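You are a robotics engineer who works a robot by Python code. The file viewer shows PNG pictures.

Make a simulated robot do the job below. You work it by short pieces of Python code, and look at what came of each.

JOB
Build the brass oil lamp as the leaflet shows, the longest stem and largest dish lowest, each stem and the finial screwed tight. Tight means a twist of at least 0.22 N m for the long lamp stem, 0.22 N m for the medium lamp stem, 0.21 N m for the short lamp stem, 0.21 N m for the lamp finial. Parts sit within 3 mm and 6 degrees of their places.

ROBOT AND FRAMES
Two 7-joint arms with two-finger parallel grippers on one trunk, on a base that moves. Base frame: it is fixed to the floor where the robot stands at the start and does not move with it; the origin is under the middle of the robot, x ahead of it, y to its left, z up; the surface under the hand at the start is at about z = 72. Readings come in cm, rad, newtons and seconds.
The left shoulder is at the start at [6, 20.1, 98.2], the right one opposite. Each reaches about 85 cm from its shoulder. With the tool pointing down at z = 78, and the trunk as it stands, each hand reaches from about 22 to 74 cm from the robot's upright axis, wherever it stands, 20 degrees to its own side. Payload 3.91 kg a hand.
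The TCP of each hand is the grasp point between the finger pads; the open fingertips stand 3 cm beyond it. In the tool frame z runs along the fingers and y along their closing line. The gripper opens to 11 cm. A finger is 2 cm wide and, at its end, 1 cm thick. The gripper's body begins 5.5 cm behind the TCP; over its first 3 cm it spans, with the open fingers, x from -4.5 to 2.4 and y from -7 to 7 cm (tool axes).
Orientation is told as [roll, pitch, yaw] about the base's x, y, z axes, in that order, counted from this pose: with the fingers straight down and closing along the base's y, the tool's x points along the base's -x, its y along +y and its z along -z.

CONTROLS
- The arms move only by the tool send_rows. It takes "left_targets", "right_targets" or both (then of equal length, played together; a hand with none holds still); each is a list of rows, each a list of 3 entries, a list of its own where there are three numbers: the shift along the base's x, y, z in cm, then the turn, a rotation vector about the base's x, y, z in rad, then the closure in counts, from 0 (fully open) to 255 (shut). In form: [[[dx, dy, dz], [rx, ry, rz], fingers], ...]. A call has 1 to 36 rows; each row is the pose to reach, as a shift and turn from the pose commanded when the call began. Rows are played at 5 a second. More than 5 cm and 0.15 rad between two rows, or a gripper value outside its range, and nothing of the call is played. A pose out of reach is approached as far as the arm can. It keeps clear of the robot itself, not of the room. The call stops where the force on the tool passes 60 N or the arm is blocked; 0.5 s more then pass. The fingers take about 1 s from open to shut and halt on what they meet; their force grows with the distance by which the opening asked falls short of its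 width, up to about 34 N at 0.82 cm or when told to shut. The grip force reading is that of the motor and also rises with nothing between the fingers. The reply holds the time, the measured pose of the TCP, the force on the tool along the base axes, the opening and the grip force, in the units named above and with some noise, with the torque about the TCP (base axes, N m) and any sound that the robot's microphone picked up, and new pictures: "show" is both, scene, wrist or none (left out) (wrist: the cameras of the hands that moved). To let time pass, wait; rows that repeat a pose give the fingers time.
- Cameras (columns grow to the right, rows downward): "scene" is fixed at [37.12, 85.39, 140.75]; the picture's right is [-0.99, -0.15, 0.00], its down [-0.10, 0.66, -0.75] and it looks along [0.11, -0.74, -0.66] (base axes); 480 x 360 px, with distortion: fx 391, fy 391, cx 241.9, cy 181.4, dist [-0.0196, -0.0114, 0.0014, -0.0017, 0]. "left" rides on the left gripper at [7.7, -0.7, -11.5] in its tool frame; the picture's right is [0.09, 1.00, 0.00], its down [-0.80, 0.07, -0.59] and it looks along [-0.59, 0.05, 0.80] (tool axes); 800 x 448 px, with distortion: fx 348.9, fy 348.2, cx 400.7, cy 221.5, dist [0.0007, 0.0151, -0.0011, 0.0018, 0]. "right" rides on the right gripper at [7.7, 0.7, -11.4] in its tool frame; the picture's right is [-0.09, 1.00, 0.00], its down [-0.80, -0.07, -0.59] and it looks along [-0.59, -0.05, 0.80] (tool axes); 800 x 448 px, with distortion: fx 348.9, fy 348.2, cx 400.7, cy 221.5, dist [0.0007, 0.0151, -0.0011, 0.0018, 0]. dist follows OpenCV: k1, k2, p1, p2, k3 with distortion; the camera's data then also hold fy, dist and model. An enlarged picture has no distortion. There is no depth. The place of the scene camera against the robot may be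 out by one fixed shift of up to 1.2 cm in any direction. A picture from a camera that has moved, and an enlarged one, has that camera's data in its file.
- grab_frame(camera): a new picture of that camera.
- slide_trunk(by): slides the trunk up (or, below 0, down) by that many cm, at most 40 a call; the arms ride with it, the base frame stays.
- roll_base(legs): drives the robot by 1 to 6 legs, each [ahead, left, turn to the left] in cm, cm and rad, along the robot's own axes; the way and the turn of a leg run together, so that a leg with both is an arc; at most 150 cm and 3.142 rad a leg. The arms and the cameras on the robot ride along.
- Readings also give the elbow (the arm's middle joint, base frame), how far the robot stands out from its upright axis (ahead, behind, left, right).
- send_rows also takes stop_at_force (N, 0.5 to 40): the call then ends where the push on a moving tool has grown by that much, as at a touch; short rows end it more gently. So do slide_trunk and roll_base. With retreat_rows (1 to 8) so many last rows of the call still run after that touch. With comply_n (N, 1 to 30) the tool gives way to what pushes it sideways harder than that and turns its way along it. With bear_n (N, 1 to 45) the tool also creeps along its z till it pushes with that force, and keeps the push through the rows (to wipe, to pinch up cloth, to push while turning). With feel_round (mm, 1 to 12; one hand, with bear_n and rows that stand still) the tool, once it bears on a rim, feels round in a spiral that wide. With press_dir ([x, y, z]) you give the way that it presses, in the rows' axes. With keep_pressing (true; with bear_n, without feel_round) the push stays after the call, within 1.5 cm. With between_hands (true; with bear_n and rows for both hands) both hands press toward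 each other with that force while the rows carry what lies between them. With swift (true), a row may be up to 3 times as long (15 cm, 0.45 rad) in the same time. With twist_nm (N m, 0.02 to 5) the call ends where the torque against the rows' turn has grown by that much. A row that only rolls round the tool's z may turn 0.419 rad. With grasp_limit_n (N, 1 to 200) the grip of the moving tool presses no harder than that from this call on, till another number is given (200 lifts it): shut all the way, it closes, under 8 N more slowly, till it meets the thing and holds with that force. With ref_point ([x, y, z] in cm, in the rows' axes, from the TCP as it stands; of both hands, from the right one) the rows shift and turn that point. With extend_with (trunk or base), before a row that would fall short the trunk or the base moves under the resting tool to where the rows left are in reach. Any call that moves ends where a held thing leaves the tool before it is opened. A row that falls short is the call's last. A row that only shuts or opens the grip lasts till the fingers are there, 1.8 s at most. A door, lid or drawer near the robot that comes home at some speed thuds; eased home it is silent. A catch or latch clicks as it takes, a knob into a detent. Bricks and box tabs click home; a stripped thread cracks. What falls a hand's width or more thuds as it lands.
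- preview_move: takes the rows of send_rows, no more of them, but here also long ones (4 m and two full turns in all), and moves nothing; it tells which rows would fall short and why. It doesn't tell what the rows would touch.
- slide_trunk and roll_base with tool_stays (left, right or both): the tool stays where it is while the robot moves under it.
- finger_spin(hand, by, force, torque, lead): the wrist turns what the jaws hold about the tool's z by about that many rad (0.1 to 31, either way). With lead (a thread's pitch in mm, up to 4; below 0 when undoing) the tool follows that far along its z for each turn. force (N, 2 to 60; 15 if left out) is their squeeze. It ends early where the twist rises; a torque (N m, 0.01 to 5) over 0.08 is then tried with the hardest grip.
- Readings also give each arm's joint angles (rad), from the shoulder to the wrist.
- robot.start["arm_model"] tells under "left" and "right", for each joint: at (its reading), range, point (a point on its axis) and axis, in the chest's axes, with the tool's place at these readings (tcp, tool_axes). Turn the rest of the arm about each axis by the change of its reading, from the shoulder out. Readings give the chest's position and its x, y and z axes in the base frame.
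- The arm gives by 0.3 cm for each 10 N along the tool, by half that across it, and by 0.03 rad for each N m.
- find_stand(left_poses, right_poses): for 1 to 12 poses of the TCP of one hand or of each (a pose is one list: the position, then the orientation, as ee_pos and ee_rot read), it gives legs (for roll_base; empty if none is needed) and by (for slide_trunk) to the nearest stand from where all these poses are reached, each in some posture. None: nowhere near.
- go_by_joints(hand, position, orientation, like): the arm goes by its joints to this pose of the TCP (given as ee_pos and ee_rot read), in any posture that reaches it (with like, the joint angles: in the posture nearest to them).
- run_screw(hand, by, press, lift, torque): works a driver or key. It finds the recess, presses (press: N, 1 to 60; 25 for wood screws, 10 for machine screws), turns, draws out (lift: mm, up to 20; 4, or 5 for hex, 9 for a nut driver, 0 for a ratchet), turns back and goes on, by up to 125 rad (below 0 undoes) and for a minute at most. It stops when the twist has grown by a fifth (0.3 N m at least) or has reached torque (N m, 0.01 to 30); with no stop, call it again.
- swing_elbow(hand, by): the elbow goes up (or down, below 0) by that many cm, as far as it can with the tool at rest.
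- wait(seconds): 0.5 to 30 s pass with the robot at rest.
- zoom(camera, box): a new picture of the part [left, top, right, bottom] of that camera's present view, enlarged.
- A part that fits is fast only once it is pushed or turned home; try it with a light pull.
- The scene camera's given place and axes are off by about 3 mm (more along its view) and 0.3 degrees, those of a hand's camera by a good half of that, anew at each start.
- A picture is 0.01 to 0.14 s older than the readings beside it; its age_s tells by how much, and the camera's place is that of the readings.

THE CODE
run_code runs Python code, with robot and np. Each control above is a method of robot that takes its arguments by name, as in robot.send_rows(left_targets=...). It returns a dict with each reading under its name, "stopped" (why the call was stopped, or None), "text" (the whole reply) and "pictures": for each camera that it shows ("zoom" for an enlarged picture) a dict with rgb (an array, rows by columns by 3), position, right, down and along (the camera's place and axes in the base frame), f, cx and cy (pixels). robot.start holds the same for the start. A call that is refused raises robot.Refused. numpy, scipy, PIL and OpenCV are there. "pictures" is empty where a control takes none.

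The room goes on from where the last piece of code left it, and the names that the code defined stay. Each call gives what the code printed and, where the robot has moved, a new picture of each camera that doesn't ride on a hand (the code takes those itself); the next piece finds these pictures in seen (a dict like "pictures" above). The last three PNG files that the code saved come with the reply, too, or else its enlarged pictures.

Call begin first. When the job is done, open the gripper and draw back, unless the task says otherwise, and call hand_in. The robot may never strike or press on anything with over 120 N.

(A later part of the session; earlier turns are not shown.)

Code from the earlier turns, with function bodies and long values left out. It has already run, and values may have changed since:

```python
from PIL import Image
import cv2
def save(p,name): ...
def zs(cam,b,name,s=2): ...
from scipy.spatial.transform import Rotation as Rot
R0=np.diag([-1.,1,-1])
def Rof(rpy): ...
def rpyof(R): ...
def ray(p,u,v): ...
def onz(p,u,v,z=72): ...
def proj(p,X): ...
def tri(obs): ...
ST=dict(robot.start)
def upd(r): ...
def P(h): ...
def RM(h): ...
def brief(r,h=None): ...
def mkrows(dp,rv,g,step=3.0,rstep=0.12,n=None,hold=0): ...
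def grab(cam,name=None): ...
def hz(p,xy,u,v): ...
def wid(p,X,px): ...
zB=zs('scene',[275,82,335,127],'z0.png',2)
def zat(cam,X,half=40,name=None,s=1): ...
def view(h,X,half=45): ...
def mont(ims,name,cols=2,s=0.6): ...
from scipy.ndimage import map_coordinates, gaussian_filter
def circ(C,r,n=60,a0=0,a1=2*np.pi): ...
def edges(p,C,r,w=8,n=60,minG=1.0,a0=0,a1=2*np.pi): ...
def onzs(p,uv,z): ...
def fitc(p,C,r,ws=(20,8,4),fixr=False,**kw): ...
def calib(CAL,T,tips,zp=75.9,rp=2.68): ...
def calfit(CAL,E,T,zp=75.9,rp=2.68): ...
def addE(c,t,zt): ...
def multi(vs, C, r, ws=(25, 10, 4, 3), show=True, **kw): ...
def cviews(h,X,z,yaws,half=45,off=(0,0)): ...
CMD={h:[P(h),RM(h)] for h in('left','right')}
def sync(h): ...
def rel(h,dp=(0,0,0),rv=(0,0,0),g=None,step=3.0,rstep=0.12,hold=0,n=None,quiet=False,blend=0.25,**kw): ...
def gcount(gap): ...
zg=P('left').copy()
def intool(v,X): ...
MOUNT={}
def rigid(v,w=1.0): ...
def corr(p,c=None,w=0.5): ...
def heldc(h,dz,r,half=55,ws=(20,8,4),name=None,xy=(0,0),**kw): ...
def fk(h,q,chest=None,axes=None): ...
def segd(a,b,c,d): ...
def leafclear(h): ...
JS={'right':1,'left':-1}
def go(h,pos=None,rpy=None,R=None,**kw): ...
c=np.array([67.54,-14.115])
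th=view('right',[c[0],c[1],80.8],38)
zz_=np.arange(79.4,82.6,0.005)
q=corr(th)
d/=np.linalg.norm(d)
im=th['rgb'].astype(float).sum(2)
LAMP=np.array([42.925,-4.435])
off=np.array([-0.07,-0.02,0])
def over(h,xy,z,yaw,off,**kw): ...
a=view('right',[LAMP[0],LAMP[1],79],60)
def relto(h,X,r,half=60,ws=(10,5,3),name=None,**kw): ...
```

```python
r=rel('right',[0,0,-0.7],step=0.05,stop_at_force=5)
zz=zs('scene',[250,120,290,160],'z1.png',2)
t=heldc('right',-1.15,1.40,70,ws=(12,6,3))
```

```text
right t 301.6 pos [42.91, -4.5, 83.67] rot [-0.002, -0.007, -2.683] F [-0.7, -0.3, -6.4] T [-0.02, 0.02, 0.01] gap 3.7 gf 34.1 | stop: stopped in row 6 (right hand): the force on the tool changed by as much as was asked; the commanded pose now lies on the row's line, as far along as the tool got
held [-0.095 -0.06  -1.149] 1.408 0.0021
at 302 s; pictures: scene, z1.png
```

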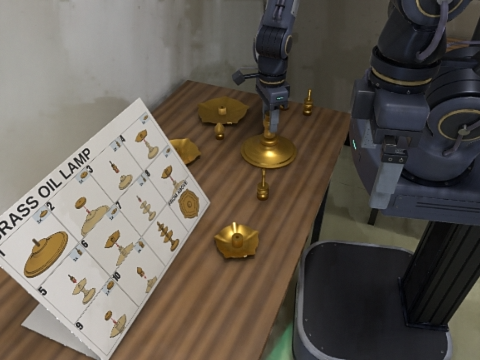

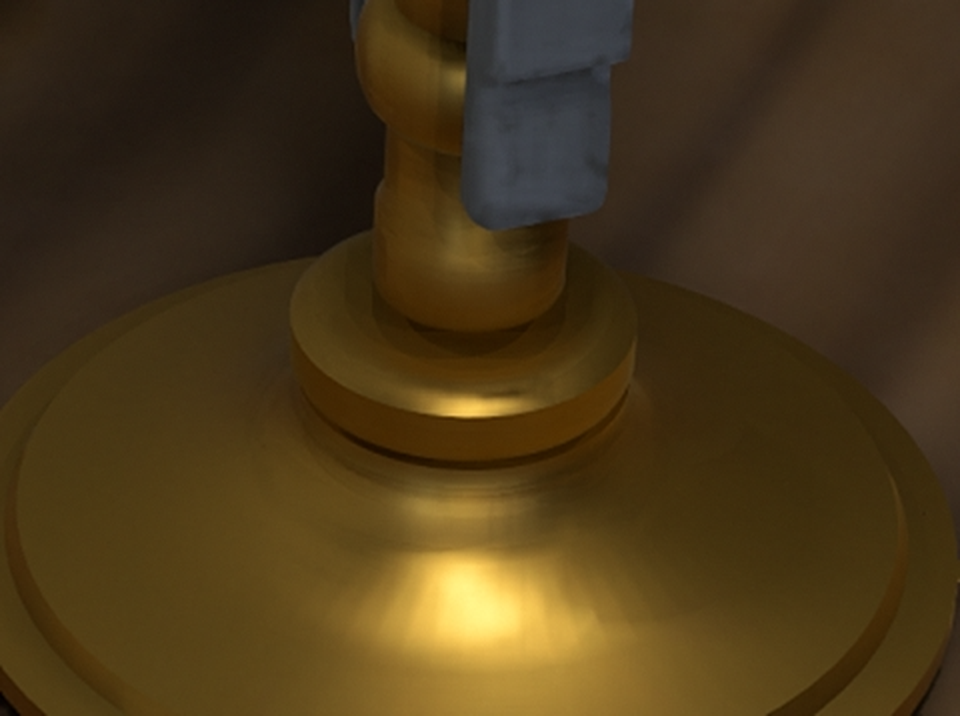

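```python
r=rel('right',[0,0,0],[0,0,-4.8],rstep=0.16,bear_n=5,twist_nm=0.15); print(r['text'])
```

```text
right t 308.0 pos [42.94, -4.49, 83.47] rot [-0.002, 0.002, -1.203] F [-3.5, -2.8, 1.1] T [0.05, -0.01, 0.07] gap 3.7 gf 34.7 | stop: None
time: 308.0
left_ee_pos: [25.87, 44.03, 109.92]
left_ee_rot: [-0.003, -0.003, 0.001]
left_force: [0.3, 0.0, -1.0]
left_torque: [-0.01, 0.0, 0.03]
left_finger_gap: 10.97
left_gripper_force: 0.1
left_joint angles: [-0.136, -0.49, -0.412, 2.231, -0.548, 1.311, -0.112]
left_elbow: [-4.1, 40.46, 138.32]
right_ee_pos: [42.94, -4.49, 83.47]
right_ee_rot: [-0.002, 0.002, -1.203]
right_force: [-3.5, -2.8, 1.1]
right_torque: [0.05, -0.01, 0.07]
right_finger_gap: 3.7
right_gripper_force: 34.7
right_joint angles: [-0.613, 0.99, -0.552, 2.079, 0.447, 0.274, 1.028]
right_elbow: [34.61, -2.85, 134.23]
right joints allow a turn about the tool's z of: [2.618, -5.585]
trunk travel left (down, up): [-55.5, 3.5]
robot x, y, heading: [5.55, 7.9, -0.002]
stands out: [43.5, 28.7, 42.8, 29.7]
chest position: [5.52, 8.23, 111.06]
chest axes: [[1.0, -0.0015, -0.0006], [0.0015, 1.0, -0.0006], [0.0006, 0.0006, 1.0]]
at 308 s; pictures: scene
```

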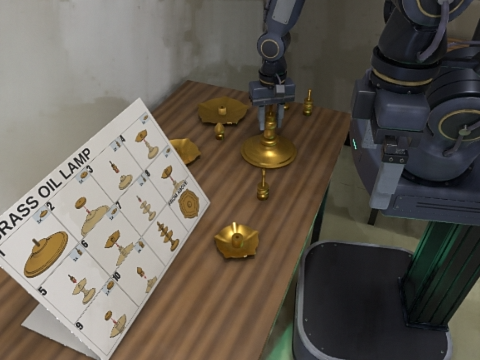

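```python
rel('right',[-0.04,-0.03,0.03],hold=2)
r=upd(robot.finger_spin(hand='right',by=20,force=15,lead=1.25)); sync('right'); print(r['text'])
zz=zs('scene',[250,120,290,160],'z1.png',2)
```

```text
right t 308.6 pos [42.94, -4.49, 83.47] rot [-0.003, 0.002, -1.201] F [-1.5, 0.9, 1.6] T [0.04, -0.05, -0.07] gap 3.7 gf 33.3 | stop: None
time: 393.2
left_ee_pos: [26.0, 43.89, 110.07]
left_ee_rot: [-0.003, -0.003, 0.001]
left_force: [-0.4, 0.1, -0.9]
left_mean force: [0.23, -0.15, 0.03]
left_torque: [0.0, -0.02, 0.06]
left_finger_gap: 10.97
left_gripper_force: 0.0
left_joint angles: [-0.136, -0.49, -0.412, 2.231, -0.548, 1.311, -0.112]
left_elbow: [-4.1, 40.46, 138.32]
right_ee_pos: [42.79, -4.5, 83.43]
right_ee_rot: [-0.013, -0.001, 1.576]
right_force: [-0.4, -0.8, 1.2]
right_mean force: [-0.08, 0.58, -0.1]
right_torque: [-0.02, 0.0, -0.01]
right_finger_gap: 5.76
right_gripper_force: 0.0
right_joint angles: [-0.286, 0.887, -0.164, 2.093, -0.799, 0.305, -0.621]
right_elbow: [36.56, -11.89, 133.62]
trunk travel left (down, up): [-55.5, 3.5]
robot x, y, heading: [5.55, 7.9, -0.002]
stands out: [42.9, 28.7, 42.8, 28.9]
chest position: [5.56, 8.22, 111.06]
chest axes: [[1.0, -0.0014, -0.001], [0.0014, 1.0, -0.0006], [0.001, 0.0006, 1.0]]
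fingers rolled: 16.04
strokes: 10
stopped: it turns too hard, or the strokes slip, at about 0.64 N m
at 393 s; pictures: scene, z1.png
```

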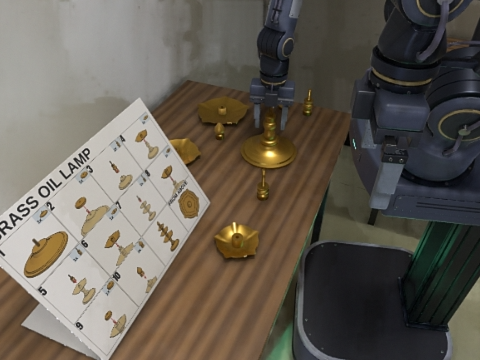

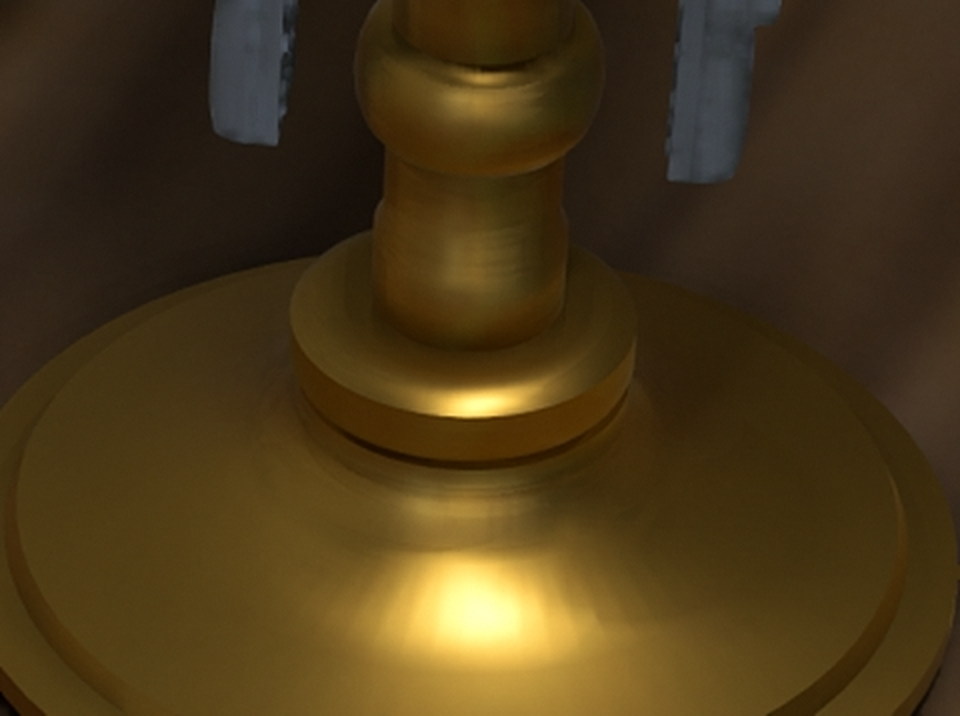

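```python
def snd(r):
    return [l for l in r['text'].splitlines() if 'sound' in l or 'heard' in l or 'crack' in l or 'click' in l or 'thud' in l]
go('right',[LAMP[0],LAMP[1],83.4],[0,0,1.576],hold=1)
rel('right',g=255,hold=4,grasp_limit_n=10)
for i in range(8):
    r=rel('right',rv=[0,0,-0.008],hold=2,quiet=True,blend=0)
    print(r['right_ee_rot'],r['right_torque'],r['right_force'],r['right_gripper_force'],snd(r))
    if r['right_torque'][2]>0.3: break
print(r.keys())
```

```text
right t 394.1 pos [42.92, -4.38, 83.46] rot [0.004, 0.003, 1.579] F [-3.3, -1.3, -0.5] T [-0.05, 0.44, 0.03] gap 3.67 gf 33.9 | stop: None
right t 395.2 pos [42.93, -4.39, 83.46] rot [0.001, -0.004, 1.578] F [-4.2, -0.1, 0.0] T [-0.05, -0.01, -0.06] gap 3.71 gf 11.3 | stop: None
[0.003, -0.001, 1.574] [-0.01, -0.07, 0.1] [-1.7, -1.4, 0.1] 11.2 []
[0.0, 0.001, 1.57] [-0.07, 0.16, 0.14] [-3.6, -0.8, 2.0] 11.3 []
[0.004, -0.001, 1.559] [0.0, -0.01, 0.15] [-3.4, -0.1, 0.7] 12.0 []
[0.002, 0.0, 1.554] [-0.06, 0.14, 0.15] [-2.8, -0.4, -0.6] 11.2 []
[0.003, 0.002, 1.543] [-0.03, 0.03, 0.21] [-2.8, -1.7, -0.2] 11.5 []
[0.003, 0.001, 1.541] [0.0, 0.01, 0.11] [-2.2, -1.1, 0.6] 11.7 []
[-0.002, 0.0, 1.529] [0.06, 0.02, 0.21] [-4.2, 0.5, 1.1] 11.2 []
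[0.003, 0.001, 1.517] [-0.03, 0.05, 0.27] [-2.6, 1.0, 1.5] 11.2 []
dict_keys(['stopped', 'text', 'time', 'left_ee_pos', 'left_ee_rot', 'left_force', 'left_mean force', 'left_torque', 'left_finger_gap', 'left_gripper_force', 'left_joint angles', 'left_elbow', 'right_ee_pos', 'right_ee_rot', 'right_force', 'right_mean force', 'right_torque', 'right_finger_gap', 'right_gripper_force', 'right_joint angles', 'right_elbow', "right joints allow a turn about the tool's z of", 'trunk travel left (down, up)', 'robot x, y, heading', 'stands out', 'chest position', 'chest axes', 'pictures'])
at 401 s; pictures: scene
```

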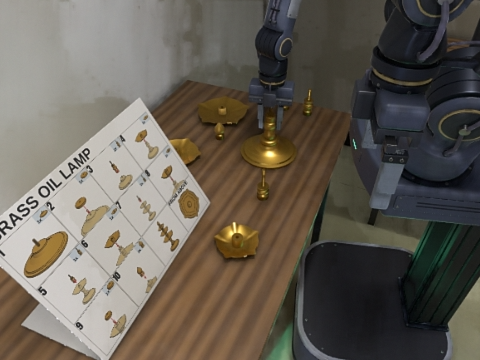

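```python
rel('right',hold=2,grasp_limit_n=18,quiet=True)
for i in range(8):
    r=rel('right',rv=[0,0,-0.012],hold=1,quiet=True,blend=0)
    print(r['right_ee_rot'],r['right_torque'],r['right_force'],r['right_gripper_force'],snd(r))
    if r['right_torque'][2]>0.36: break
for i in range(3):
    r=upd(robot.wait(seconds=0.5)); print(r['right_torque'])
```

```text
[0.004, -0.001, 1.514] [-0.06, -0.13, 0.22] [-2.6, -1.1, 1.5] 16.5 []
[0.004, -0.001, 1.501] [-0.01, -0.01, 0.38] [0.0, -1.2, 1.2] 16.7 []
[-0.01, 0.12, 0.42]
[-0.03, 0.01, 0.27]
[-0.08, -0.32, 0.15]
at 404 s; pictures: scene
```

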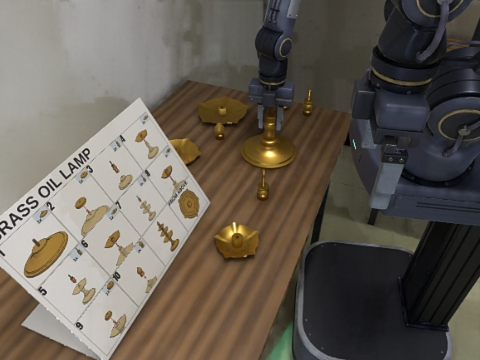

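```python
rel('right',rv=[0,0,0.03],quiet=True)
rel('right',g=gcount(6),hold=3,grasp_limit_n=200)
rel('right',[0,0,11],step=1.5,quiet=True)
vs=cviews('right',[LAMP[0],LAMP[1],85.5],94,[2.4,1.2,0,-1.3],62)
s3=multi(vs,[LAMP[0],LAMP[1],84.5],1.40,ws=(12,6,4,3))
s4=multi(vs,[s3[0],s3[1],88.3],0.30,ws=(6,4,3),show=False)
go('right',[54,-25,92],[0,0,0],hold=2,g=gcount(9))
p=grab('right','r.png')
```

```text
right t 406.4 pos [42.97, -4.41, 83.54] rot [0.0, -0.002, 1.516] F [0.4, 0.0, 0.2] T [0.01, 0.06, 0.01] gap 6.0 gf 0.0 | stop: None
  [42.929 -4.367 84.5  ] 1.4 0.001 52
  [42.922 -4.537 84.5  ] 1.396 0.0037 57
  [42.884 -4.447 84.5  ] 1.414 0.0048 53
  [42.938 -4.37  84.5  ] 1.402 0.0062 54
joint [42.937 -4.435 84.353  1.415] 0.0214
  [42.935 -4.369 88.3  ] 0.299 0.003 60
  [42.923 -4.548 88.3  ] 0.297 0.003 60
  [42.855 -4.451 88.3  ] 0.296 0.0031 47
  [42.929 -4.363 88.3  ] 0.299 0.0036 43
joint [42.924 -4.433 88.17   0.303] 0.0274
right t 420.9 pos [54.15, -24.9, 92.08] rot [0.002, -0.002, -0.002] F [0.7, -0.6, -0.3] T [0.02, 0.02, 0.01] gap 9.0 gf 0.0 | stop: None
at 421 s; pictures: scene, m.png, r.png
```

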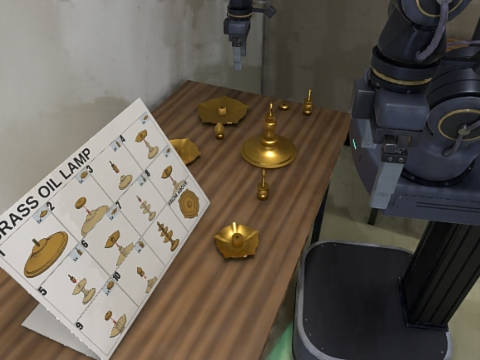

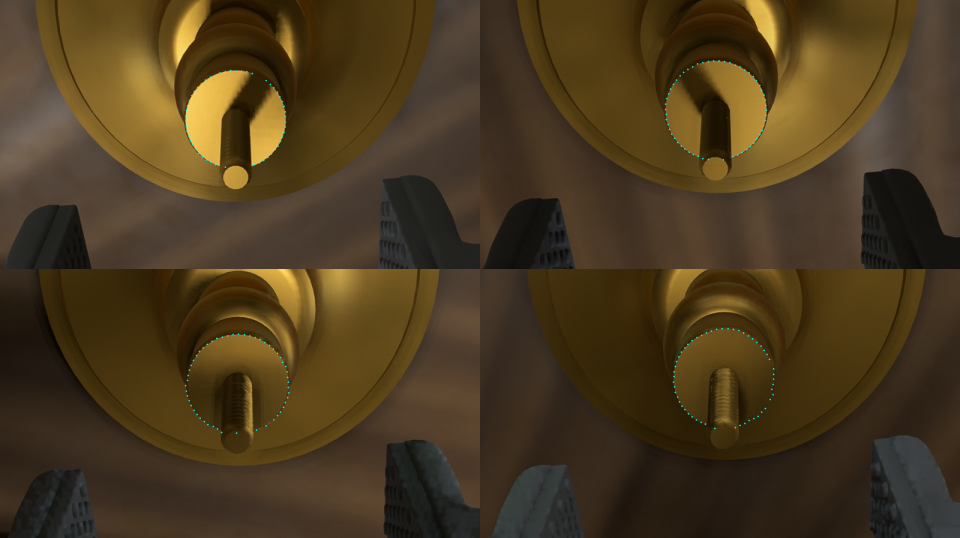

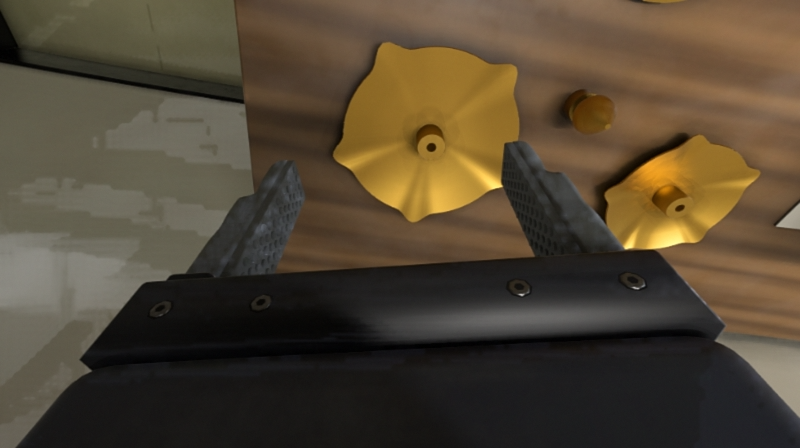

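```python
X=onz(p,431,147,74.7); print(X)
vs=cviews('right',X,85,[0,-1.3,1.2,2.3][::1],45)
dL=multi(vs,X,0.435,ws=(25,10,4,3))
dL2=multi(vs,dL[:3],1.2,ws=(12,6,4,3),show=False)
```

```text
[ 59.893 -22.657  74.7  ]
  [ 59.825 -22.643  74.7  ] 0.435 0.0011 60
  [ 59.754 -22.571  74.7  ] 0.436 0.0016 60
  [ 59.841 -22.597  74.7  ] 0.436 0.0026 60
  [ 59.807 -22.688  74.7  ] 0.435 0.0008 60
joint [ 59.813 -22.625  74.667   0.438] 0.0312
  [ 59.834 -22.644  74.667] 1.198 0.0019 60
  [ 59.755 -22.578  74.667] 1.199 0.0028 58
  [ 59.86  -22.577  74.667] 1.214 0.0063 60
  [ 59.798 -22.662  74.667] 1.216 0.0058 59
joint [ 59.815 -22.62   74.677   1.205] 0.032
at 431 s; pictures: scene, m.png
```

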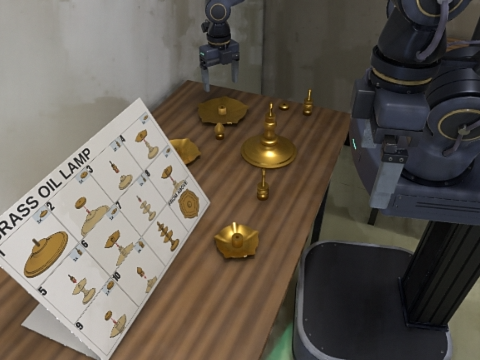

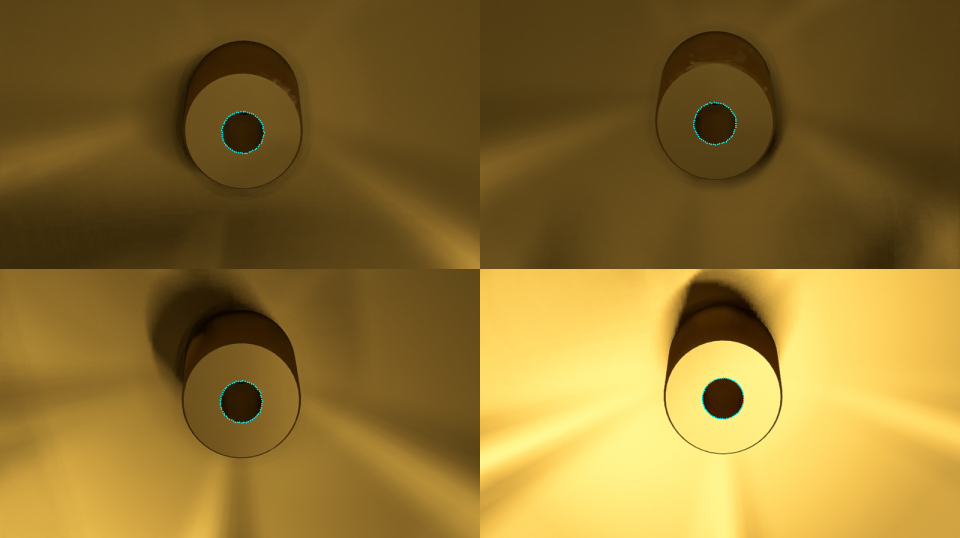

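```python
c=dL[:2]
go('right',[c[0],c[1],80],[0,0,0],g=gcount(3.9),rstep=0.2,hold=1,quiet=True)
go('right',[c[0],c[1],76.05],[0,0,0],step=0.4,hold=2,stop_at_force=3)
t=heldc('right',P('right')[2]-74.67,0.437,55,ws=(15,6,3))
rel('right',g=255,hold=4,grasp_limit_n=200)
zg=P('right')[2]
t=heldc('right',zg-74.67,0.437,55,ws=(15,6,3))
rel('right',[0,0,1.5],step=0.3,hold=3)
t=heldc('right',zg-74.67,0.437,55,ws=(15,6,3),name='z0.png')
p=grab('right','r.png')
```

```text
Traceback (most recent call last):
  File "code60", line 2, in <module>
    go('right',[c[0],c[1],80],[0,0,0],g=gcount(3.9),rstep=0.2,hold=1,quiet=True)
    ~~^^^^^^^^^^^^^^^^^^^^^^^^^^^^^^^^^^^^^^^^^^^^^^^^^^^^^^^^^^^^^^^^^^^^^^^^^^
  File "code49", line 11, in go
    r=rel(h,dp,rv,**kw)
  File "code19", line 9, in rel
    r=upd(robot.send_rows(**{h+'_targets':mkrows(dp/k,rv/k,GR[h],n=int(np.ceil(N/k)),hold=hold if i==k-1 else 0)},**kw))
          ~~~~~~~~~~~~~~~^^^^^^^^^^^^^^^^^^^^^^^^^^^^^^^^^^^^^^^^^^^^^^^^^^^^^^^^^^^^^^^^^^^^^^^^^^^^^^^^^^^^^^^^^^^^^^
Refused: row 1 steps farther than a row can; nothing moved
at 431 s; pictures: scene
```

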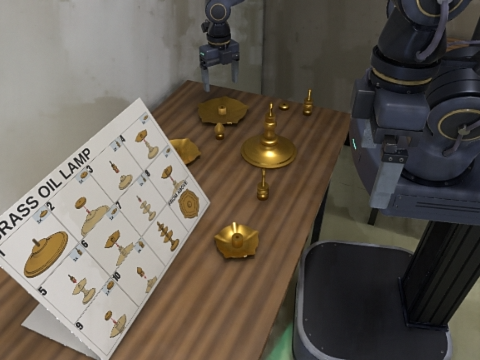

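```python
go('right',[c[0],c[1],80],[0,0,0],g=gcount(3.9),rstep=0.14,hold=1,quiet=True)
go('right',[c[0],c[1],76.05],[0,0,0],step=0.4,hold=2,stop_at_force=3)
t=heldc('right',P('right')[2]-74.67,0.437,55,ws=(15,6,3))
rel('right',g=255,hold=4,grasp_limit_n=200)
zg=P('right')[2]
t=heldc('right',zg-74.67,0.437,55,ws=(15,6,3))
rel('right',[0,0,1.5],step=0.3,hold=3)
t=heldc('right',zg-74.67,0.437,55,ws=(15,6,3),name='z0.png')
p=grab('right','r.png')
```

```text
right t 437.5 pos [59.8, -22.6, 76.07] rot [-0.001, -0.002, 0.002] F [-0.1, 0.7, 0.0] T [0.02, 0.02, 0.0] gap 3.91 gf 0.1 | stop: None
held [ 0.089 -0.095  1.4  ] 0.437 0.0002
right t 439.1 pos [59.83, -22.53, 76.0] rot [-0.003, -0.002, 0.004] F [0.4, -0.5, 0.1] T [0.05, 0.02, -0.02] gap 2.46 gf 34.1 | stop: None
held [ 0.064 -0.054  1.33 ] 0.436 0.0025
right t 440.8 pos [59.84, -22.62, 77.7] rot [-0.001, -0.002, 0.004] F [0.3, 0.5, -5.3] T [-0.01, 0.02, 0.01] gap 2.46 gf 33.8 | stop: None
held [ 0.064 -0.053  1.33 ] 0.437 0.0006
at 441 s; pictures: scene, z0.png, r.png
```

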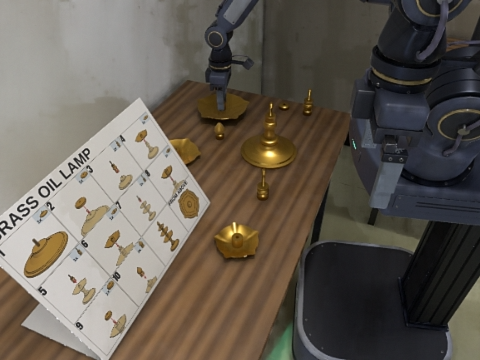

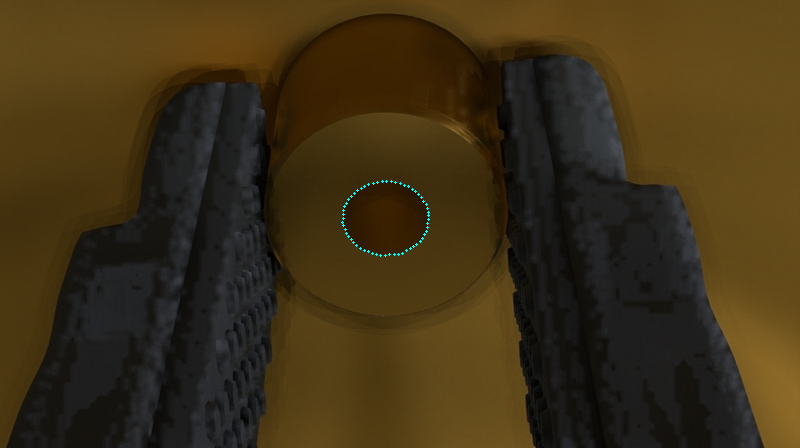

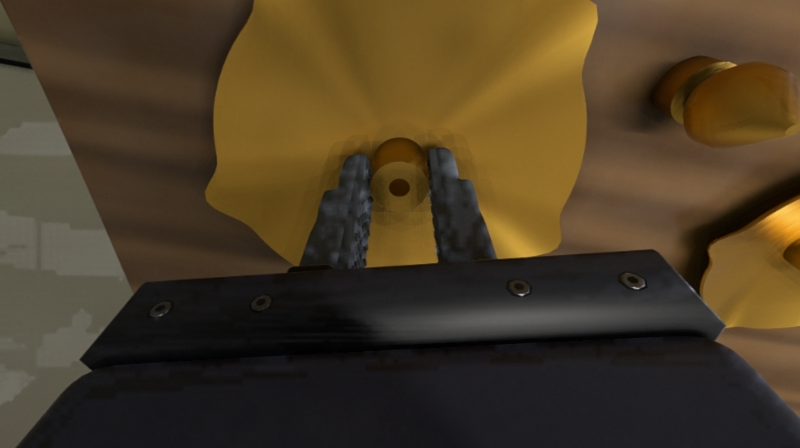

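```python
LAMP=np.array([42.93,-4.435]); off=np.array([0.06,-0.03,0])
go('right',[59.8,-22.6,96],step=2,quiet=True)
over('right',LAMP,96,0,off,step=2,hold=1)
over('right',LAMP,92.9,0,off,step=0.6,hold=2,stop_at_force=3)
r=rel('right',[0,0,-4.9],step=0.15,stop_at_force=5)
t=heldc('right',zg-74.67,0.437,55,ws=(15,6,3),name='z0.png')
zz=zs('scene',[235,85,305,155],'z1.png',2)
```

```text
right t 446.3 pos [43.05, -4.44, 96.1] rot [-0.003, -0.002, 0.002] F [0.3, -0.6, -5.7] T [-0.01, 0.01, -0.01] gap 2.46 gf 34.1 | stop: None
right t 448.7 pos [42.98, -4.24, 93.01] rot [-0.003, -0.002, 0.004] F [-0.9, 0.5, -5.4] T [-0.03, 0.0, -0.02] gap 2.46 gf 34.1 | stop: None
right t 455.7 pos [42.99, -4.54, 88.44] rot [0.0, 0.001, -0.008] F [0.7, 0.3, -5.8] T [0.0, 0.01, -0.01] gap 2.46 gf 33.9 | stop: stopped in row 33 (right hand): the force on the tool changed by as much as was asked; the commanded pose now lies on the row's line, as far along as the tool got
held [ 0.065 -0.038  1.33 ] 0.434 0.0049
at 456 s; pictures: scene, z0.png, z1.png
```

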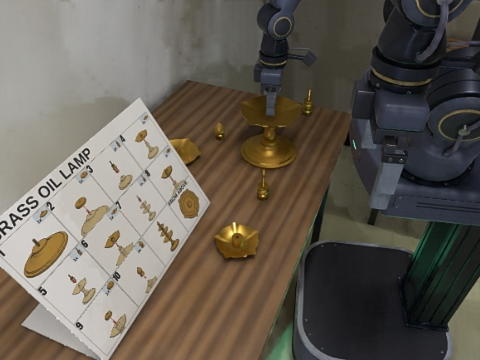

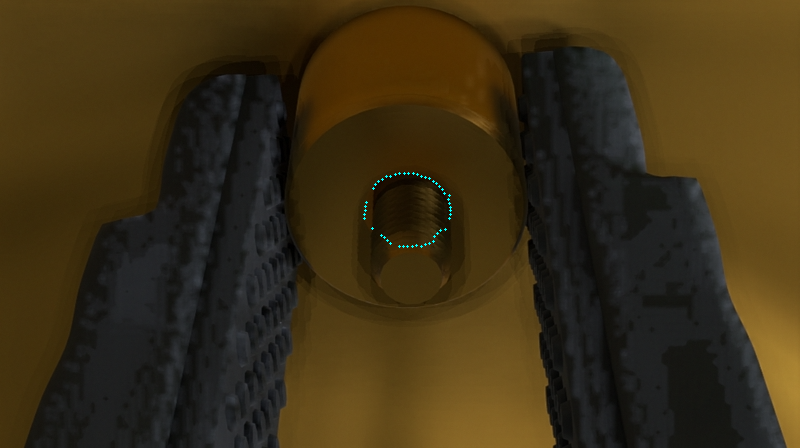

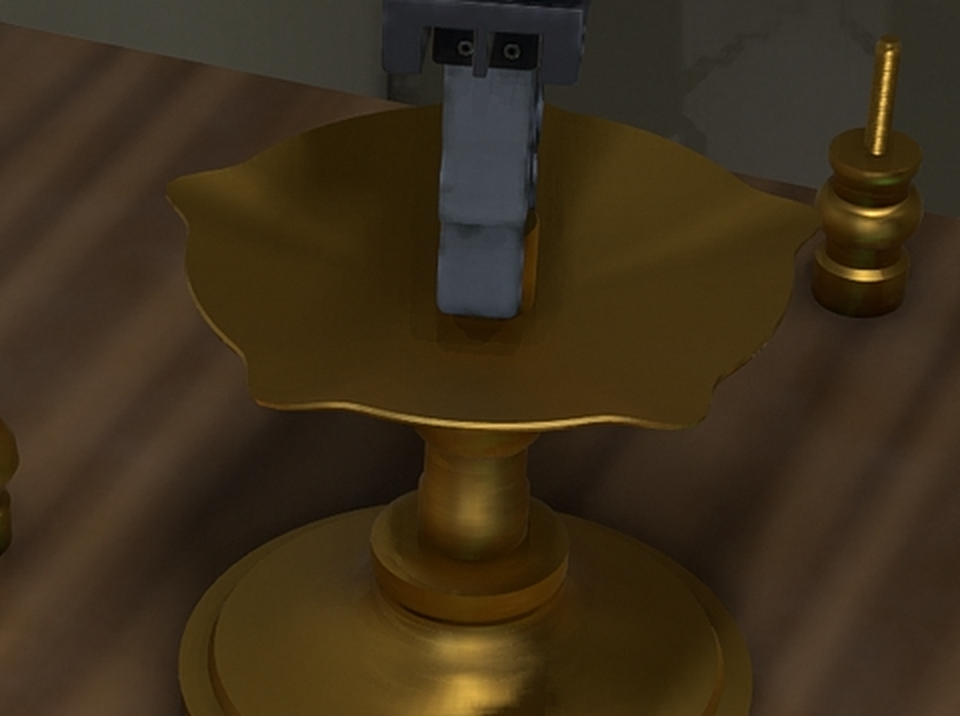

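```python
rel('right',[0,0,-0.1],hold=2)
rel('right',g=gcount(4.2),hold=3)
rel('right',[0,0,7],step=1.2,quiet=True)
vs=cviews('right',[LAMP[0],LAMP[1],87.5],95.5,[0,1.3,-1.3],50)
s3=multi(vs,[LAMP[0],LAMP[1],87.1],1.205,ws=(12,6,4,3))
s4=multi(vs,[s3[0],s3[1],88.2],0.30,ws=(6,4,3),show=False)
go('right',[LAMP[0]-1,LAMP[1],110],[0,0,0],g=0,hold=2)
d1=view('right',[LAMP[0],LAMP[1],86.5],118); save(d1,'z0.png')
```

```text
right t 456.4 pos [42.98, -4.53, 88.44] rot [-0.002, 0.001, -0.008] F [0.2, -0.4, -3.0] T [-0.05, -0.03, 0.0] gap 2.46 gf 34.5 | stop: None
right t 457.8 pos [42.95, -4.36, 88.2] rot [-0.002, 0.0, -0.005] F [0.0, -1.0, -0.2] T [-0.03, 0.01, -0.03] gap 4.17 gf 0.0 | stop: None
  [42.866 -4.5   87.1  ] 1.209 0.0055 56
  [42.965 -4.528 87.1  ] 1.208 0.0042 59
  [42.96  -4.395 87.1  ] 1.216 0.0061 57
joint [42.97  -4.477 86.902  1.223] 0.02
  [42.943 -4.476 88.2  ] 0.302 0.0043 52
  [43.011 -4.46  88.2  ] 0.3 0.0038 60
  [42.991 -4.394 88.2  ] 0.298 0.0034 49
joint [43.002 -4.441 88.105  0.304] 0.0162
right t 470.0 pos [41.96, -4.27, 109.96] rot [-0.001, -0.001, 0.0] F [0.1, -0.4, -0.1] T [0.01, -0.01, 0.02] gap 11.0 gf 0.1 | stop: None
at 470 s; pictures: scene, m.png, z0.png
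```

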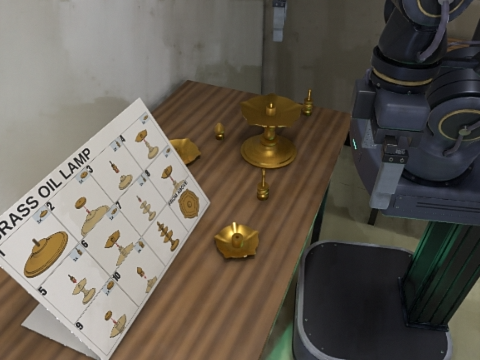

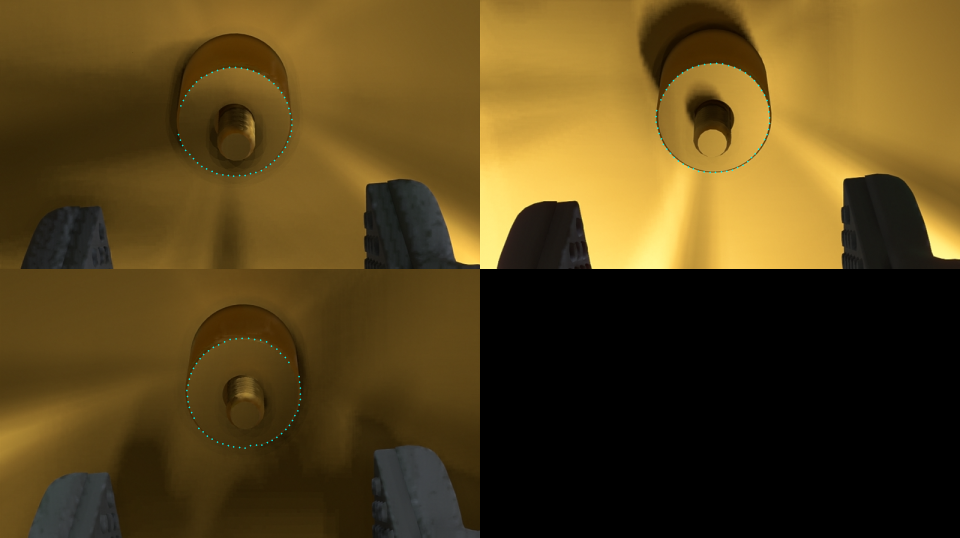

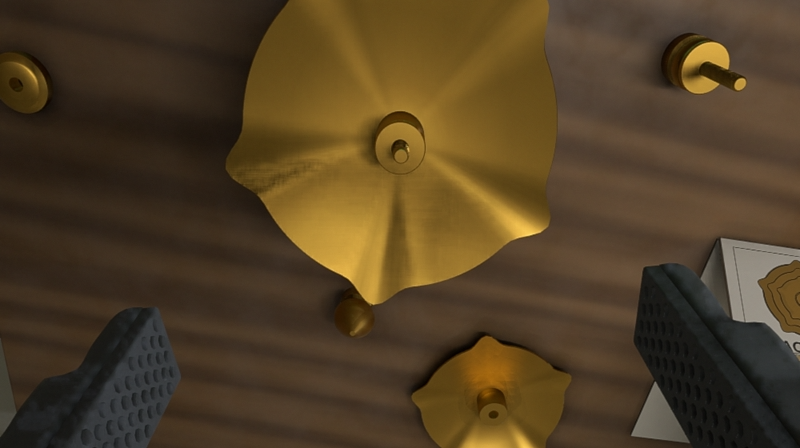

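```python
def topview(h,xy,zc,zt,half=118,pitch=0.3,yaw=0,**kw):
    R=Rot.from_euler('z',yaw).as_matrix()@Rot.from_euler('y',pitch).as_matrix()@R0
    go(h,np.array([xy[0],xy[1],zc])-R@MOUNT[h][0],R=R,hold=2,quiet=True,g=0,**kw)
    return view(h,[xy[0],xy[1],zt],half)
def spouts(v,xy,z,R,name=None,lo=0.9,hi=1.25,w=0.5,world=True):
    q=corr(v,w=w); im=gaussian_filter(v['rgb'].astype(float),(0.8,0.8,0))
    th=np.radians(np.arange(0,360,0.5)); rr=np.arange(lo*R,hi*R,0.015)
    X=np.stack([xy[0]+np.outer(np.cos(th),rr),xy[1]+np.outer(np.sin(th),rr),np.full((len(th),len(rr)),z)],-1)
    uv=proj(q,X.reshape(-1,3)); Pm=np.stack([map_coordinates(im[...,k],[uv[:,1],uv[:,0]],order=1,mode='nearest') for k in range(3)],-1).reshape(len(th),len(rr),3)
    L=np.log(Pm+8); G=np.linalg.norm(L[:,4:]-L[:,:-4],axis=2); G=np.minimum(G/ (G.max(1,keepdims=True)+0.02),1); r2=rr[2:-2]
    best=[]
    tf=th[:,None]
    def model(x):
        d=(th-x[0]+np.pi/5)%(2*np.pi/5)-np.pi/5
        return x[1]+x[2]*np.exp(-(d/x[3])**2)+x[4]*np.cos(th)+x[5]*np.sin(th)
    def score(x,Gs): return map_coordinates(Gs,[np.arange(len(th)),(model(x)-r2[0])/0.015],order=1).mean()
    from scipy.optimize import minimize
    Gs=gaussian_filter(G,(1,4))
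    cand=sorted(((score([a,r0,R*A,0.11,0,0],Gs),a,r0,A) for a in np.radians(np.arange(0,72,2)) for r0 in np.arange(0.94*R,1.06*R,0.06) for A in (0.09,0.13,0.17)),reverse=True)[0]
    x=np.array([cand[1],cand[2],R*cand[3],0.11,0,0])
    for Gs in (Gs,gaussian_filter(G,(0.7,1.5))):
        x=minimize(lambda y:-score(y,Gs),x,method='Nelder-Mead',options=dict(initial_simplex=np.vstack([x,x+np.diag([.02,.05,.08,.02,.05,.05])]),maxiter=1500,xatol=1e-4,fatol=1e-6)).x
    if name:
        o=v['rgb'].copy(); m=model(x)
        for a in proj(q,np.c_[xy[0]+m*np.cos(th),xy[1]+m*np.sin(th),np.full(len(th),z)])[::4]: cv2.circle(o,tuple(np.round(a).astype(int)),1,(0,255,255),-1)
        Image.fromarray(o).save(name)
    print('spout deg',round(np.degrees(x[0])%72,2),'R',x[1:].round(3),'score',round(score(x,Gs),3)); return np.degrees(x[0])%72
LAMP=np.array([42.98,-4.445])
d1=topview('right',LAMP,124,86.5)
aL0=spouts(d1,LAMP,86.6,8.0,'z0.png')
```

```text
spout deg 57.05 R [ 7.691  1.222  0.135  0.023 -0.008] score 0.827
at 471 s; pictures: scene, z0.png
```

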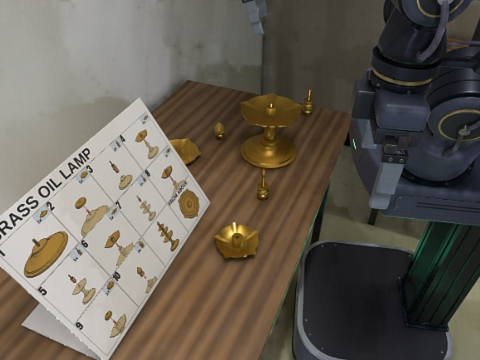

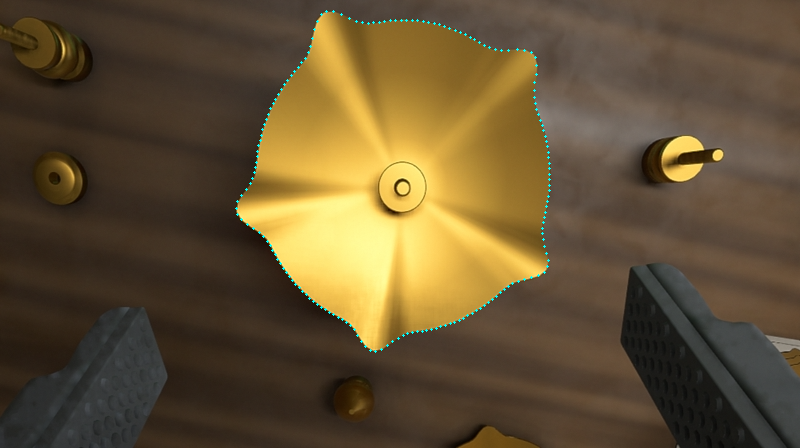

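```python
X=onz(corr(d1),25,36,77.2); print(X)
go('right',[38,-24,104],[0,0,0],quiet=True)
go('right',[X[0],X[1],94],[0,0,0],g=gcount(6.5),quiet=True)
vs=cviews('right',[X[0],X[1],78.2],87,[-1.1,0,1.1,2.2],62)
print(ST['right_joint angles'])
mont([v['rgb'] for v in vs],'m.png',2,0.6)
```

```text
[ 32.228 -27.139  77.2  ]
[0.599, 0.433, -0.052, 2.323, -0.993, 0.309, -1.901]
at 484 s; pictures: scene, m.png
```

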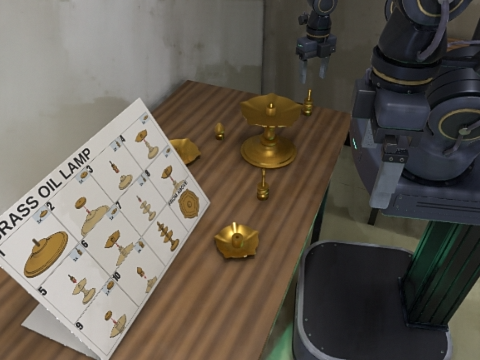

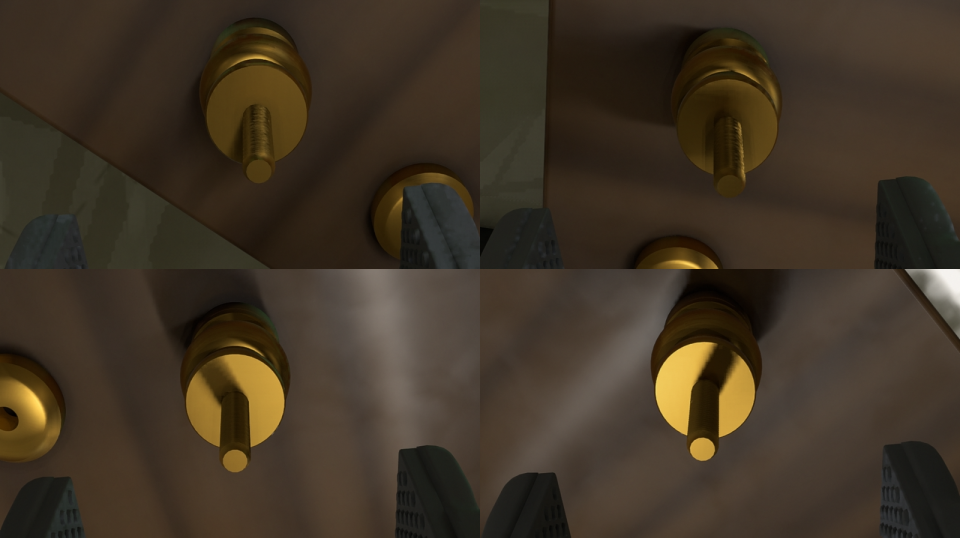

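```python
T,res=tri([(corr(v),u/.6,w/.6) for v,(u,w) in zip(vs,[(259,171),(730-480,185),(235,460-269),(702-480,449-269)])]); print(T,res)
sB=multi(vs,[T[0],T[1],T[2]-3.85],1.42,ws=(10,6,4,3))
sB2=multi(vs,T,0.30,ws=(5,4,3),show=False)
X=hz(corr(zB|{'hand':'right'},w=0) if False else zB,[32.16,-27.98],527/2,372/2); print('bulb',X)
```

```text
[ 32.519 -26.866  81.067] [0.026, 0.04, 0.032, 0.02]
  [ 32.541 -26.916  77.217] 1.403 0.0029 55
  [ 32.467 -26.858  77.217] 1.458 0.0129 49
  [ 32.563 -26.853  77.217] 1.404 0.0038 58
  [ 32.491 -26.835  77.217] 1.407 0.0035 55
joint [ 32.515 -26.877  77.313   1.402] 0.0128
  [ 32.529 -26.897  81.067] 0.297 0.0027 60
  [ 32.52  -26.858  81.067] 0.296 0.004 49
  [ 32.552 -26.877  81.067] 0.298 0.0034 60
  [ 32.507 -26.847  81.067] 0.299 0.0031 60
joint [ 32.521 -26.875  81.108   0.297] 0.01
bulb [ 32.173 -27.981  75.095]
at 484 s; pictures: m.png
```

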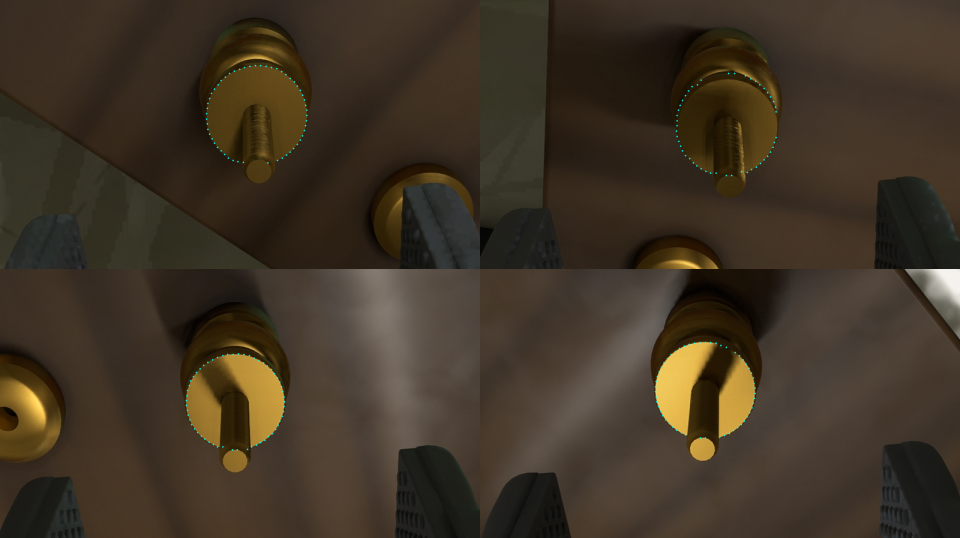

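```python
c=np.array([32.52,-26.876])
go('right',[c[0],c[1],85],[0,0,1.1],g=gcount(5.0),rstep=0.14,hold=1,quiet=True)
go('right',[c[0],c[1],76.6],[0,0,1.1],step=0.7,hold=2,stop_at_force=3)
t=heldc('right',P('right')[2]-77.3,1.40,70,ws=(12,6,3))
rel('right',g=255,hold=4,grasp_limit_n=200)
zg=P('right')[2]
t=heldc('right',zg-77.3,1.40,70,ws=(12,6,3))
rel('right',[0,0,1.5],step=0.3,hold=2)
t=heldc('right',zg-77.3,1.40,70,ws=(12,6,3),name='z0.png')
go('right',[37,-25,90],step=2,quiet=True)
go('right',[43,-18,104],step=2,quiet=True)
r=upd(robot.slide_trunk(by=-5)); sync('left'); sync('right'); brief(r)
```

```text
right t 489.8 pos [32.52, -26.83, 76.56] rot [0.001, 0.005, 1.1] F [0.3, 0.1, 0.0] T [0.01, -0.02, 0.0] gap 4.96 gf 0.0 | stop: None
held [ 0.05  -0.071 -0.74 ] 1.401 0.0041
right t 491.3 pos [32.52, -26.85, 76.55] rot [-0.003, -0.001, 1.098] F [0.2, 1.1, 0.3] T [0.02, -0.02, 0.01] gap 3.27 gf 34.2 | stop: None
held [ 0.016 -0.069 -0.75 ] 1.402 0.0044
right t 492.8 pos [32.58, -26.81, 78.15] rot [-0.001, -0.001, 1.098] F [0.4, 0.3, -3.1] T [-0.02, 0.05, -0.04] gap 3.27 gf 34.1 | stop: None
held [ 0.018 -0.066 -0.75 ] 1.4 0.0035
left t 498.2 pos [25.79, 43.94, 105.07] rot [-0.001, -0.004, 0.001] F [0.1, -0.3, -0.5] T [0.0, -0.02, 0.0] gap 10.97 gf 0.1 | stop: None
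right t 498.2 pos [43.0, -17.91, 98.96] rot [-0.001, 0.001, 1.1] F [-0.4, 0.3, -2.8] T [0.02, -0.03, 0.01] gap 3.27 gf 33.6 | stop: None
at 498 s; pictures: scene, z0.png
```

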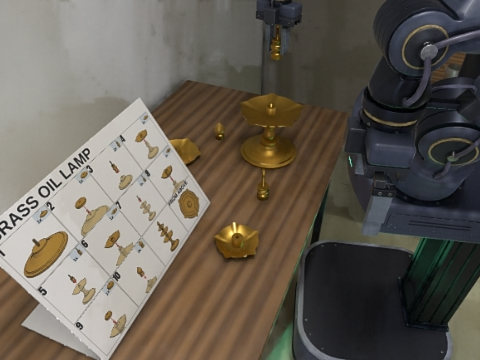

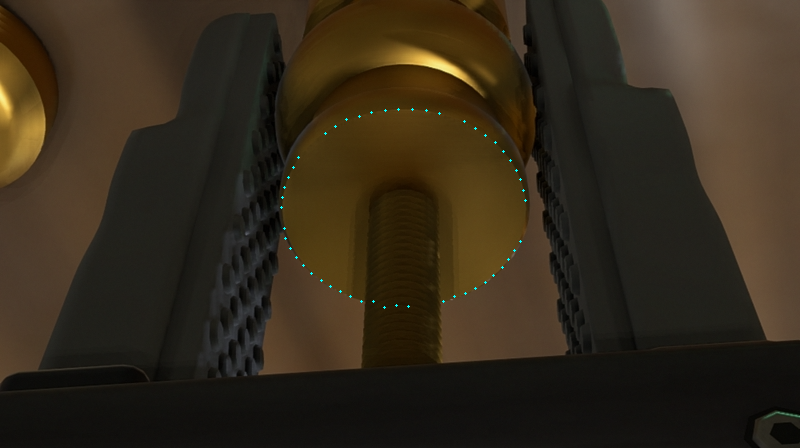

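```python
off=np.array([0.02,-0.02,0]); LAMP=np.array([42.96,-4.44])
over('right',LAMP,97,2.0,off,step=2,hold=1)
over('right',LAMP,95,3.1,off,step=1,hold=1)
print(ST['right_joint angles'])
over('right',LAMP,93.3,3.1,off,step=0.5,hold=2,stop_at_force=3)
r=rel('right',[0,0,-1.9],step=0.07,stop_at_force=5)
t=heldc('right',zg-77.3,1.40,70,ws=(12,6,3))
zz=zs('scene',[250,80,295,125],'z1.png',2)
```

```text
right t 500.2 pos [43.08, -4.42, 96.98] rot [0.001, -0.001, 1.997] F [-1.3, -0.5, -2.1] T [0.02, 0.0, 0.02] gap 3.27 gf 34.0 | stop: None
right t 502.5 pos [43.08, -4.3, 95.06] rot [0.006, -0.004, 3.106] F [-0.7, 0.1, -2.8] T [-0.02, 0.03, 0.05] gap 3.27 gf 33.8 | stop: None
[0.012, 0.456, 0.4, 2.053, -0.651, 0.916, -2.276]
right t 503.9 pos [42.84, -4.42, 93.45] rot [0.005, -0.003, 3.102] F [-0.4, 0.7, -3.3] T [0.01, 0.01, 0.01] gap 3.27 gf 34.3 | stop: None
right t 508.5 pos [42.96, -4.44, 92.03] rot [0.003, -0.003, 3.102] F [0.2, 0.4, -1.8] T [0.05, 0.01, -0.03] gap 3.27 gf 33.7 | stop: stopped in row 20 (right hand): the force on the tool changed by as much as was asked; the commanded pose now lies on the row's line, as far along as the tool got
held [ 0.027 -0.046 -0.75 ] 1.398 0.0042
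at 508 s; pictures: scene, z1.png
```

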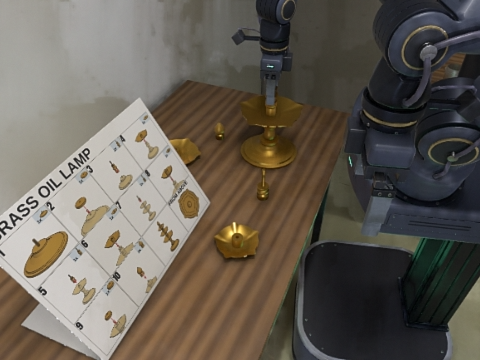

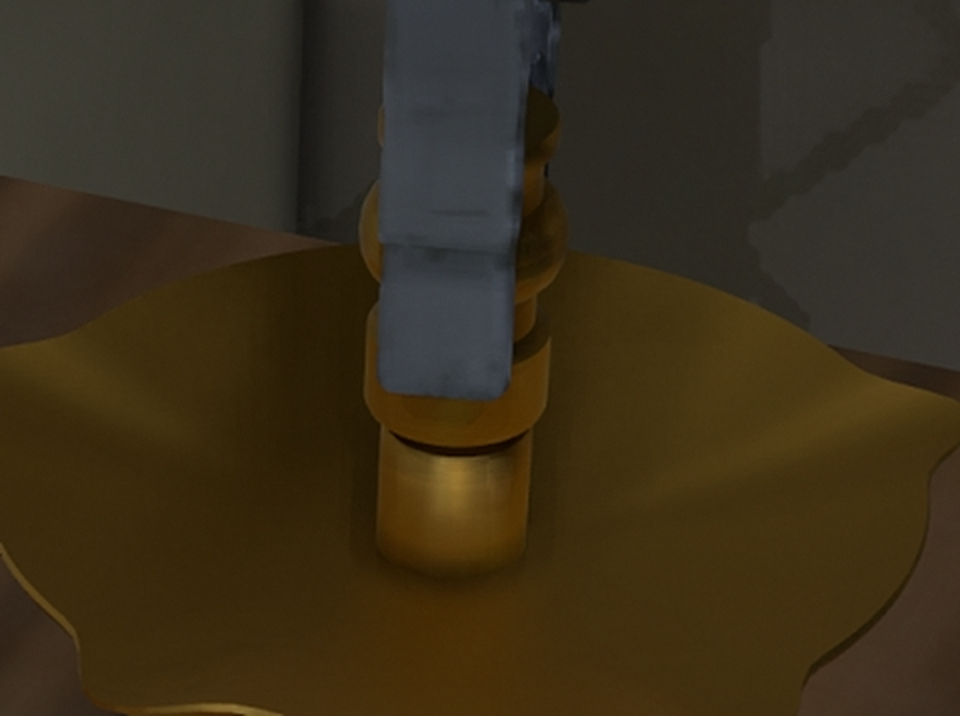

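```python
def yawof(h): return ST[h+'_ee_rot'][2]
def j7(h): return JS[h]*ST[h+'_joint angles'][6]
r=rel('right',[0,0,0],[0,0,-5.0],rstep=0.16,bear_n=5,twist_nm=0.15); print(ST['right_joint angles'],snd(r))
def rewind(h,gap,ang,z=None,xy=None):
    rel(h,g=gcount(gap),hold=2,quiet=True)
    rel(h,rv=[0,0,ang],rstep=0.3,quiet=True)
    xy=LAMP if xy is None else xy
    go(h,[xy[0],xy[1],CMD[h][0][2] if z is None else z],[0,0,yawof(h)],hold=1,quiet=True)
def stroke(h,ang,f=10,tw=0.12,rstep=0.14):
    r=rel(h,g=255,hold=3,grasp_limit_n=f)
    y0=yawof(h)
    r=rel(h,[0,0,-0.125*ang/(2*np.pi)],[0,0,-ang],rstep=rstep,twist_nm=tw)
    print('turned',round((y0-yawof(h))%(2*np.pi),2),'j',ST[h+'_joint angles'],snd(r)); return r
rewind('right',4.8,4.8)
t=heldc('right',-0.75,1.40,70,ws=(12,6,3))
r=stroke('right',4.8)
```

```text
right t 515.3 pos [43.0, -4.47, 91.88] rot [0.002, 0.003, -1.903] F [0.5, 1.1, 1.5] T [0.05, 0.0, 0.07] gap 3.27 gf 34.5 | stop: None
[-0.937, 0.66, -0.822, 2.089, 0.208, 0.653, 1.944] []
held [-0.114 -0.106 -0.749] 1.43 0.0055
right t 523.6 pos [42.82, -4.29, 91.71] rot [-0.006, -0.002, 2.904] F [-0.1, 2.7, 1.7] T [0.05, -0.01, 0.0] gap 3.35 gf 9.5 | stop: None
right t 531.5 pos [42.86, -4.29, 91.61] rot [-0.004, -0.004, -1.896] F [-0.5, 1.9, 1.5] T [0.0, -0.01, 0.03] gap 3.35 gf 9.1 | stop: None
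turned 4.8 j [-0.932, 0.674, -0.82, 2.086, 0.218, 0.654, 1.93] []
at 531 s; pictures: scene, 611_zoom.png
```

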